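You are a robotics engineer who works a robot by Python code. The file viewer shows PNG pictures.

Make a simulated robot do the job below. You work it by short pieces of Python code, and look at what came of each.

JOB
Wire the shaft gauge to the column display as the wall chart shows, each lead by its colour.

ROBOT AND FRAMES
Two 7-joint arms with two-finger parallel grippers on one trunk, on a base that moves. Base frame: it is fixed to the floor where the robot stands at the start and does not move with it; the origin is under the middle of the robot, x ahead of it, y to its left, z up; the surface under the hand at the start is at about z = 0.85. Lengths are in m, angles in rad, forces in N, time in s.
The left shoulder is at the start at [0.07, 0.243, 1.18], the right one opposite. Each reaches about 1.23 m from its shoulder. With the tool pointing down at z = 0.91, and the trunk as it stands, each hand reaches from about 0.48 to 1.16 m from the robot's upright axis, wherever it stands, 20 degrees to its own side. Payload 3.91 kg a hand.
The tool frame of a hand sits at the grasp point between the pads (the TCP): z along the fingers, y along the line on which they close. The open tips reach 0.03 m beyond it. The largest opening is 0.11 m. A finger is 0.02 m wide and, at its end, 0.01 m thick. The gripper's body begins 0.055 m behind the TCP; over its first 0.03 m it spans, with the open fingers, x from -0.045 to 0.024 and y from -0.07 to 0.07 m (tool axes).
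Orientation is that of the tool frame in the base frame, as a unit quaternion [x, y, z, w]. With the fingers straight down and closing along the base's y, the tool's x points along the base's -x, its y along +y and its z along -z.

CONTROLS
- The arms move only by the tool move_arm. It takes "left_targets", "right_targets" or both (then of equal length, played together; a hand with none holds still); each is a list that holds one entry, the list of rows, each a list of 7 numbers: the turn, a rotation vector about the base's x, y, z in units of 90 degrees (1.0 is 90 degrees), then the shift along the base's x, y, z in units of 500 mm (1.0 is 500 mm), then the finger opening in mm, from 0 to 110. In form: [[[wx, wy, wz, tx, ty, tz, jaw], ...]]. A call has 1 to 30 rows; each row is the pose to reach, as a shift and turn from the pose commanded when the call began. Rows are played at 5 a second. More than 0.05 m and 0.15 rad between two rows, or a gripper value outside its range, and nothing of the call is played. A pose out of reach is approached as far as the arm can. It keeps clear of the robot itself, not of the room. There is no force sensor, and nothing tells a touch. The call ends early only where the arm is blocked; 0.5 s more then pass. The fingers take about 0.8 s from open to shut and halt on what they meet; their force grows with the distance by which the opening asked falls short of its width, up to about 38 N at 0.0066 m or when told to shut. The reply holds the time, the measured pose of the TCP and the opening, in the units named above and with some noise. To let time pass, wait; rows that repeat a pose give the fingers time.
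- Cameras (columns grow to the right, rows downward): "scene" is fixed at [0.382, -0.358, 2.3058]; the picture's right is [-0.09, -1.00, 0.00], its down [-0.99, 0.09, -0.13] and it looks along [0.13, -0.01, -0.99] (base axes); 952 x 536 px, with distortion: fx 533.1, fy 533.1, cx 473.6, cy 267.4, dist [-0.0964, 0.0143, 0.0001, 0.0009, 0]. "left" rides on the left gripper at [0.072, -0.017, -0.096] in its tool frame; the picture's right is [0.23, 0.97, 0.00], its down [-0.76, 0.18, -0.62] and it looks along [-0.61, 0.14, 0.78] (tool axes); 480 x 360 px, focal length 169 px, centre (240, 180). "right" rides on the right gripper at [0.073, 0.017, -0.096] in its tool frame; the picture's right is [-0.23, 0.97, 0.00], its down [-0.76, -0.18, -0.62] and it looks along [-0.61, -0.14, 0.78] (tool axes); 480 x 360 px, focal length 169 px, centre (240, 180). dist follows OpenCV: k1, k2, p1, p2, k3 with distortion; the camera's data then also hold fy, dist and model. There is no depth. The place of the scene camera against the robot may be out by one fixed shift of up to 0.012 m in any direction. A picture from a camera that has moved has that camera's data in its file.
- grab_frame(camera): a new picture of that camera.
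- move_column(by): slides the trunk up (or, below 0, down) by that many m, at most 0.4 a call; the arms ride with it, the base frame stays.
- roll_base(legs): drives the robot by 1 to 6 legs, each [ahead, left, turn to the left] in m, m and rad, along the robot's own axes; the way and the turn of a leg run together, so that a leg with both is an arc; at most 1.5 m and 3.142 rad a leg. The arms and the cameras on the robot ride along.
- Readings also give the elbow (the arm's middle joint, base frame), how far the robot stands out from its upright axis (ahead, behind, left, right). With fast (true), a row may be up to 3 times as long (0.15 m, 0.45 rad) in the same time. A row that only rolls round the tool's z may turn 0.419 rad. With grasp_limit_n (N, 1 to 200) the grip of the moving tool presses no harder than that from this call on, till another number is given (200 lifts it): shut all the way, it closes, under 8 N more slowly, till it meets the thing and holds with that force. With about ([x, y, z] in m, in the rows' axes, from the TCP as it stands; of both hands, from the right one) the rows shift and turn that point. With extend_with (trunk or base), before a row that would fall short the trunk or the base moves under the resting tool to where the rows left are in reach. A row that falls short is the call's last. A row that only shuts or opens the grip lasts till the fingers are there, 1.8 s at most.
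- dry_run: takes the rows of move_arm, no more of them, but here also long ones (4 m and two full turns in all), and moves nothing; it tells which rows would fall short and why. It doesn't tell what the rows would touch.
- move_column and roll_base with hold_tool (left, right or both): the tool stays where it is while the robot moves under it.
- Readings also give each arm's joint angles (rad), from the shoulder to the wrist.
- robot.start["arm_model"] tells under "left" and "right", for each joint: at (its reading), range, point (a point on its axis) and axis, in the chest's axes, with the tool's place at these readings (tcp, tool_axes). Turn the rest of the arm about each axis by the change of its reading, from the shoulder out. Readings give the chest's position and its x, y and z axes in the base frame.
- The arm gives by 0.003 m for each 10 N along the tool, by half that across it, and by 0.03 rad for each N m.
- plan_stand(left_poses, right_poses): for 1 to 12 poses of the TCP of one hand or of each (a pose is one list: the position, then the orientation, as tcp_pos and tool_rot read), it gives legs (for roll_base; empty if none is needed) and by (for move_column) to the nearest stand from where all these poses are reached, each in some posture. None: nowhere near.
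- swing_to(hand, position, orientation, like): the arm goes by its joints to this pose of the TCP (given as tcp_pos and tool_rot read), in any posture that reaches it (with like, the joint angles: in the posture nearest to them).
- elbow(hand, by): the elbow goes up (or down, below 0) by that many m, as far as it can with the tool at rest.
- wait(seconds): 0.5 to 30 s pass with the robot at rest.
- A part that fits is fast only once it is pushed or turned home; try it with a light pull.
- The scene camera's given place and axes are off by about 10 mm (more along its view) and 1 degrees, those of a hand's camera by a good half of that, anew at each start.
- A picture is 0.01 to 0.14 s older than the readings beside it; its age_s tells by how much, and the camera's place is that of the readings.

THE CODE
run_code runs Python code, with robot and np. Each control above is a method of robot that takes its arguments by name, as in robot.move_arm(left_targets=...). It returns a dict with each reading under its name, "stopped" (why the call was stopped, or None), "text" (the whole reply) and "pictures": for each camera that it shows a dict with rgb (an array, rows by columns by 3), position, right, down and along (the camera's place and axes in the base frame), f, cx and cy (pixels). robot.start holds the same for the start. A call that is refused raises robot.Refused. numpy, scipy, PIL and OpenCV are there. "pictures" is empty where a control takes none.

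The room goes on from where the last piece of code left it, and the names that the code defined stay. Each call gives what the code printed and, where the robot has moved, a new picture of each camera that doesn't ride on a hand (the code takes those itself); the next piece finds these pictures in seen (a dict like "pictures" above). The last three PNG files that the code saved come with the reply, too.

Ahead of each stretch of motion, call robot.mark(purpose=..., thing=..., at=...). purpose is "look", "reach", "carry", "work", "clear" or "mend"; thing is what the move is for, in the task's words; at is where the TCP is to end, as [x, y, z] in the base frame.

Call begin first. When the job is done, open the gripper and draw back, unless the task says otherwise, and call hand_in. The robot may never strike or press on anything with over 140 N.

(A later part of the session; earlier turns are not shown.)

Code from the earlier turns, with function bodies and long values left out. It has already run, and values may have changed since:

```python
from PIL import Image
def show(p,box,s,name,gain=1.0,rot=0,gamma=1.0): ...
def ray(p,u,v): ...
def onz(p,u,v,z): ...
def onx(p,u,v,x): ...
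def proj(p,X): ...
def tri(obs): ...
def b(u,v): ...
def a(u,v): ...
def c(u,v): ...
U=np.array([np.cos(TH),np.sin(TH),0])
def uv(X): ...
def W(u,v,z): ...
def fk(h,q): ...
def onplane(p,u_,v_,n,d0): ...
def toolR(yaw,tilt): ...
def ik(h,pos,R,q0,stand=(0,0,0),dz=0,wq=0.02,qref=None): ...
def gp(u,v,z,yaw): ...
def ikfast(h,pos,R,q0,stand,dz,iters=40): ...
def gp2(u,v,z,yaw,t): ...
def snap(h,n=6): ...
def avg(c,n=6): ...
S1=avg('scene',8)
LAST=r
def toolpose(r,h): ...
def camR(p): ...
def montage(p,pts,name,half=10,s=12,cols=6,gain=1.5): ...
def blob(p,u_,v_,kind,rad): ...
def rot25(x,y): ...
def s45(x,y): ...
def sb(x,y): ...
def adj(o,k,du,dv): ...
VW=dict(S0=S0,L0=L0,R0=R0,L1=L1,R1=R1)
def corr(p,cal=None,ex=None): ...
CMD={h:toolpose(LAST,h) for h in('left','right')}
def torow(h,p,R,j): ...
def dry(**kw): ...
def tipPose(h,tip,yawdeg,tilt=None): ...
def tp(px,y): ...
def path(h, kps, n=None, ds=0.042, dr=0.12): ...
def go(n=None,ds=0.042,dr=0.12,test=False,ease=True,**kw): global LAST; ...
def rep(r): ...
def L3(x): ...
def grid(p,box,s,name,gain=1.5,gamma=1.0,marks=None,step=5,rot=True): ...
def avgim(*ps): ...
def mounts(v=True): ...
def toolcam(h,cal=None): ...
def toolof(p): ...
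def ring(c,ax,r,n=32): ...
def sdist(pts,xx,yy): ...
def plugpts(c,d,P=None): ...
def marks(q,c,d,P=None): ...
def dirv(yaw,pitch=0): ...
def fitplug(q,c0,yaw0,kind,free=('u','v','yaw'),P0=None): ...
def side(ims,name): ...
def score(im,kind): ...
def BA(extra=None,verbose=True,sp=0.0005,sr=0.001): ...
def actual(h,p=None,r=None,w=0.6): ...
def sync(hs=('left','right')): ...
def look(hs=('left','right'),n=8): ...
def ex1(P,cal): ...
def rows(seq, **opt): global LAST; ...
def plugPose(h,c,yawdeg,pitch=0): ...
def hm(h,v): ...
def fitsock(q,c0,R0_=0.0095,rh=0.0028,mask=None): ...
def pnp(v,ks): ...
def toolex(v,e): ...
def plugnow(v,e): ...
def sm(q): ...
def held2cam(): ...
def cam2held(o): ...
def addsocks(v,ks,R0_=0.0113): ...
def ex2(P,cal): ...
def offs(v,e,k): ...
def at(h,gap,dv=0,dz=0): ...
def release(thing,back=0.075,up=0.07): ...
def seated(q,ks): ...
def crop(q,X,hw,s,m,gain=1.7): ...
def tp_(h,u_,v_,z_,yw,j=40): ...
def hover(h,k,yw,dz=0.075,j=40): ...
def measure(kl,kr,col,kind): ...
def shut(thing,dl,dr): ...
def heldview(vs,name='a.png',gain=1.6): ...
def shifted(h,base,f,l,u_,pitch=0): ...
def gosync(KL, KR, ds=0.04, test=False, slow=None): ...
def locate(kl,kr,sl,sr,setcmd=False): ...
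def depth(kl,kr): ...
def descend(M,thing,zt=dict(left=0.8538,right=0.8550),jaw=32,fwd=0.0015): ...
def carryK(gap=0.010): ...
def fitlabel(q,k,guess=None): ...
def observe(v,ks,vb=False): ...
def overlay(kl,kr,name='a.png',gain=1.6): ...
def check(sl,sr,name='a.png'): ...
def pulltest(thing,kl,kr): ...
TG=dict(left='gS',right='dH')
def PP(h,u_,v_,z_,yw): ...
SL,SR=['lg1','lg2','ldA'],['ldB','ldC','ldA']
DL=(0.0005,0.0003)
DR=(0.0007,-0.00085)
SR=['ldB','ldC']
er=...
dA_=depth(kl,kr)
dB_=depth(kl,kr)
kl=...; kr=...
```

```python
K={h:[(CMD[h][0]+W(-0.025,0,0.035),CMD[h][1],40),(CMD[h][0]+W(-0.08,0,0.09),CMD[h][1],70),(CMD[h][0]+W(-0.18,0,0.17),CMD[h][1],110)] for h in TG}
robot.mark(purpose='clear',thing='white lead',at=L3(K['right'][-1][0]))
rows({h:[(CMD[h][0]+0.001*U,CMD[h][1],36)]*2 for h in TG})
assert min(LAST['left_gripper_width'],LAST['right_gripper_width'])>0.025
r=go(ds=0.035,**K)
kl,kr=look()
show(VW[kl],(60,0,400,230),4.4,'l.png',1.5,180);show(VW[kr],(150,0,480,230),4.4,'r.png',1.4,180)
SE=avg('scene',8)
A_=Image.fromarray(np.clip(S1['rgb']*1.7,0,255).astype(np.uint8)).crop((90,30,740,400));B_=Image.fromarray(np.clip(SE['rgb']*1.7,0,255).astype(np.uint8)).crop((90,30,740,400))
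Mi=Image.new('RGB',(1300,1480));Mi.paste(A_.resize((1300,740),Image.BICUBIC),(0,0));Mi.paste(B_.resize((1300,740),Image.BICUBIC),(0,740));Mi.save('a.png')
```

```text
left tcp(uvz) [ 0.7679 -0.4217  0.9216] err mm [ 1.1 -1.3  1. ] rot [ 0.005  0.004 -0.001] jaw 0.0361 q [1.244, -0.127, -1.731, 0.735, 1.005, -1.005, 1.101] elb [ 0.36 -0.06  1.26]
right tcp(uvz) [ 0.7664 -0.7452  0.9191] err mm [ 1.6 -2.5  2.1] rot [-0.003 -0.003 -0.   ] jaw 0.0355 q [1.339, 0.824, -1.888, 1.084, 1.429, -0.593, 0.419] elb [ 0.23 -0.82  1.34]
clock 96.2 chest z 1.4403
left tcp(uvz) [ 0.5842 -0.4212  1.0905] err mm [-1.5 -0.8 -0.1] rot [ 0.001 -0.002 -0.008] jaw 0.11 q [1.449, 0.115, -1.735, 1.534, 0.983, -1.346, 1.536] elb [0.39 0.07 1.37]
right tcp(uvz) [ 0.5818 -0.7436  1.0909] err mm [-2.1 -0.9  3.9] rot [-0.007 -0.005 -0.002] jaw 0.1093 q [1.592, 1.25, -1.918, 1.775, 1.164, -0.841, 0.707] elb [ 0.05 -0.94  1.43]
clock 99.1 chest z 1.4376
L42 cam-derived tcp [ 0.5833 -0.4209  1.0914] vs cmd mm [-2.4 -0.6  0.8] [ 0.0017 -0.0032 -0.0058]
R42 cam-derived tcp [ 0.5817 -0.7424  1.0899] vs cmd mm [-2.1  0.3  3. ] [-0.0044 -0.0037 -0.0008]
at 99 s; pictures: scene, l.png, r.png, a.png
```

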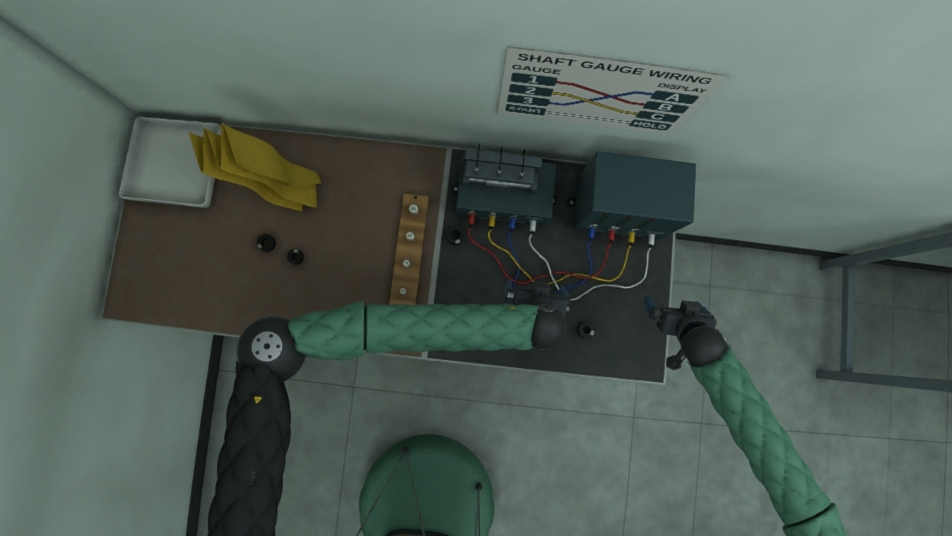

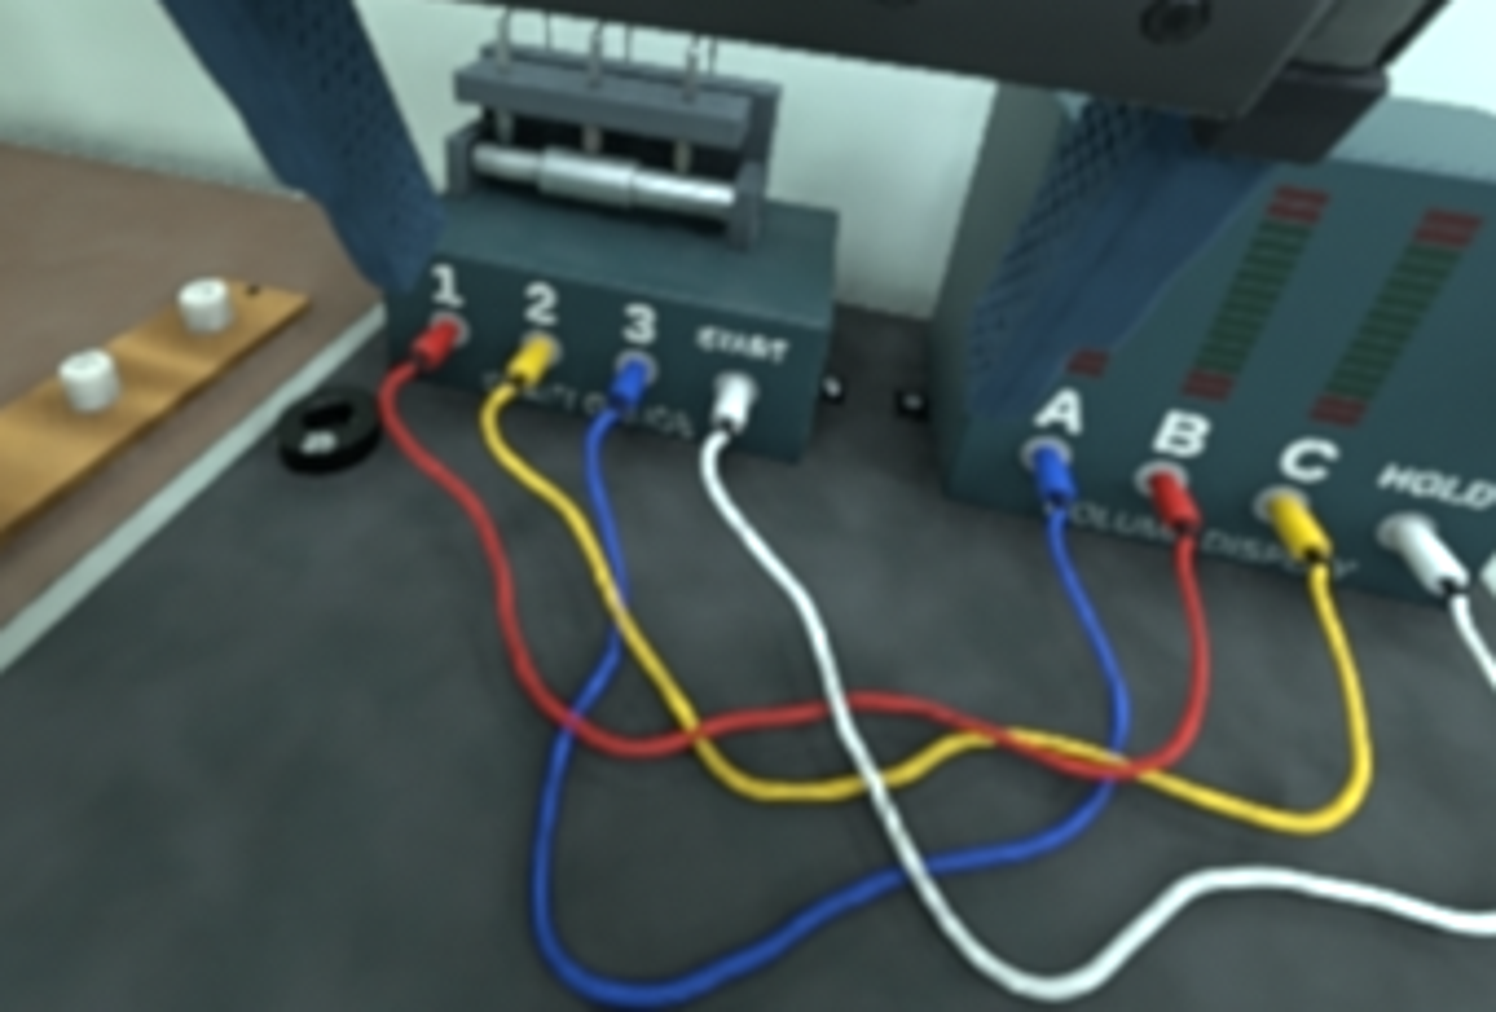

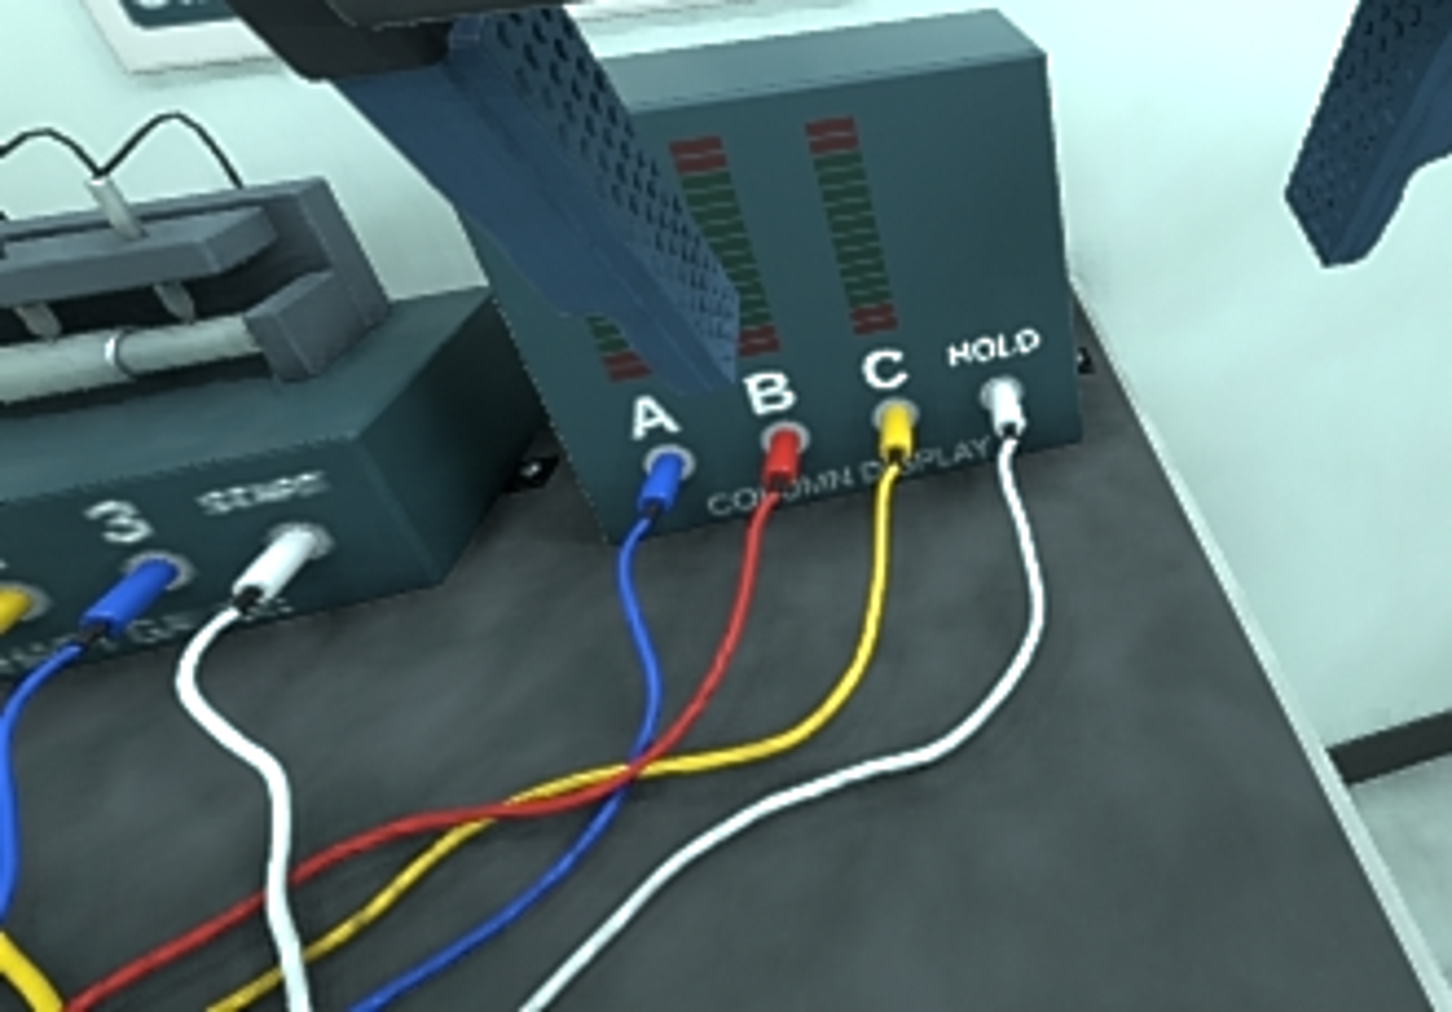

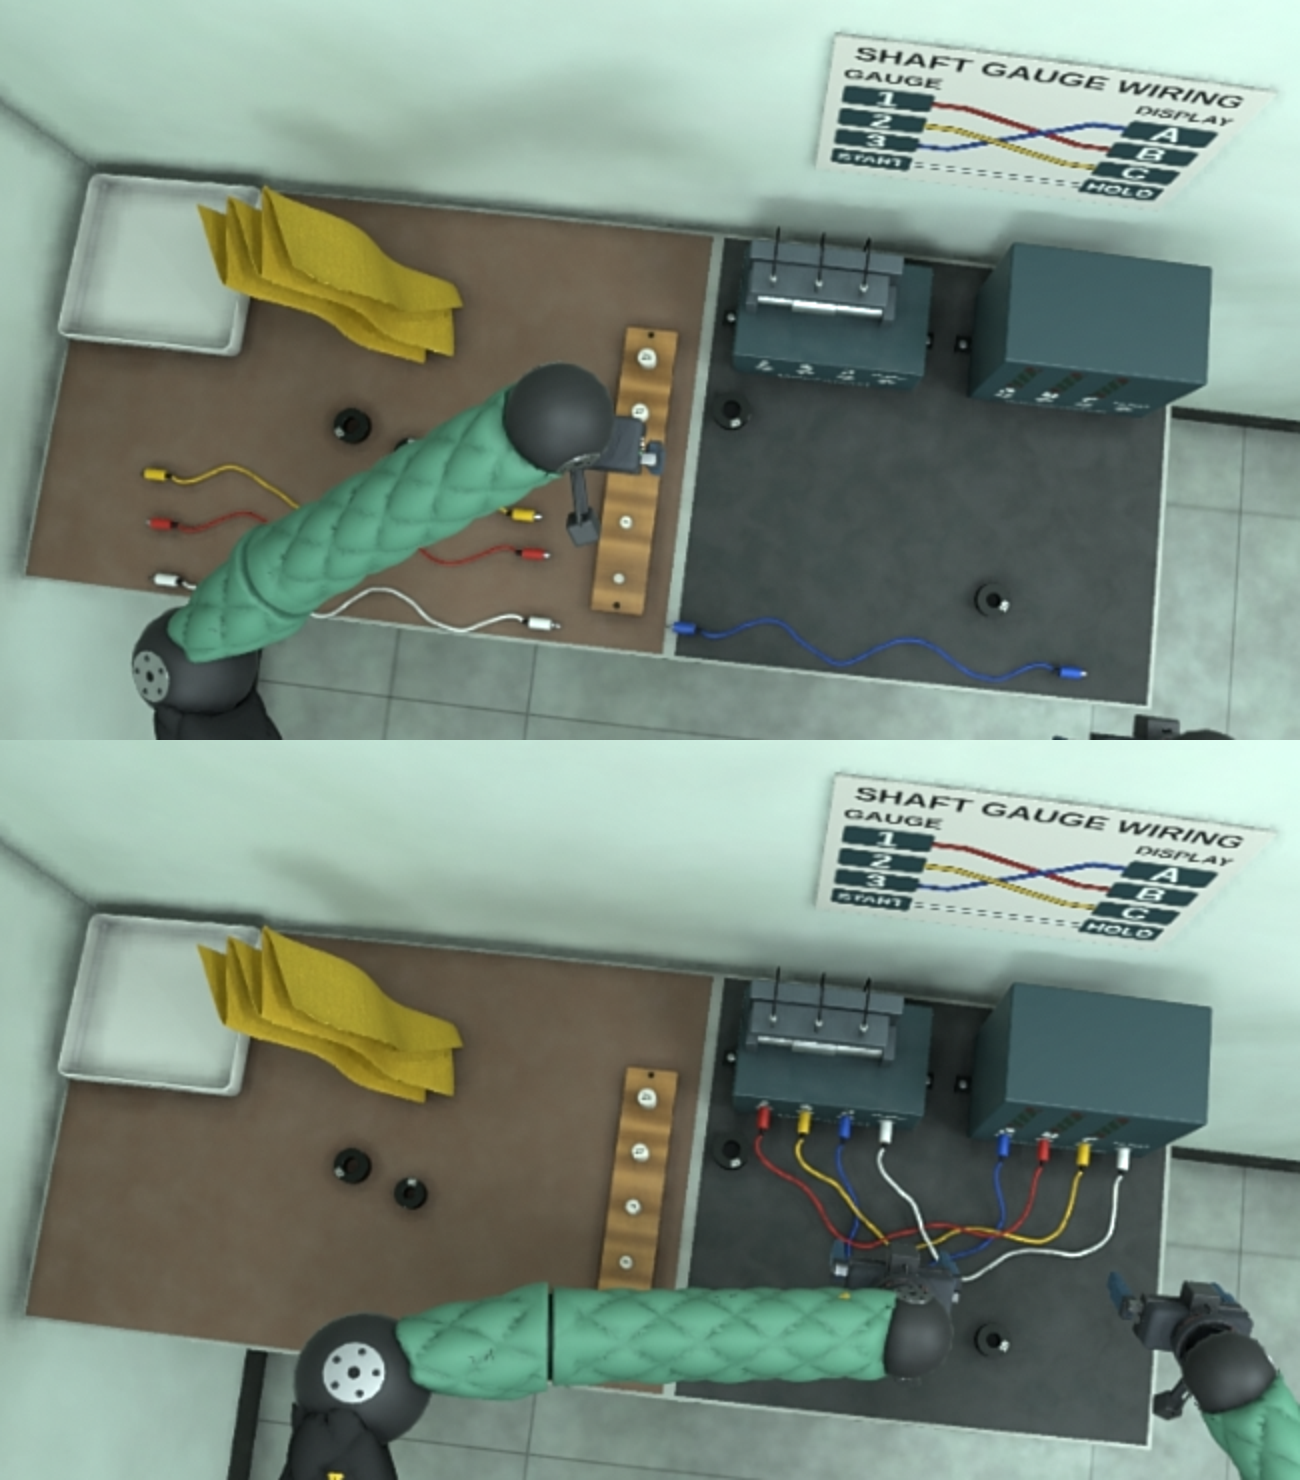

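Request:
hand_in()

```text
Handed in.
```

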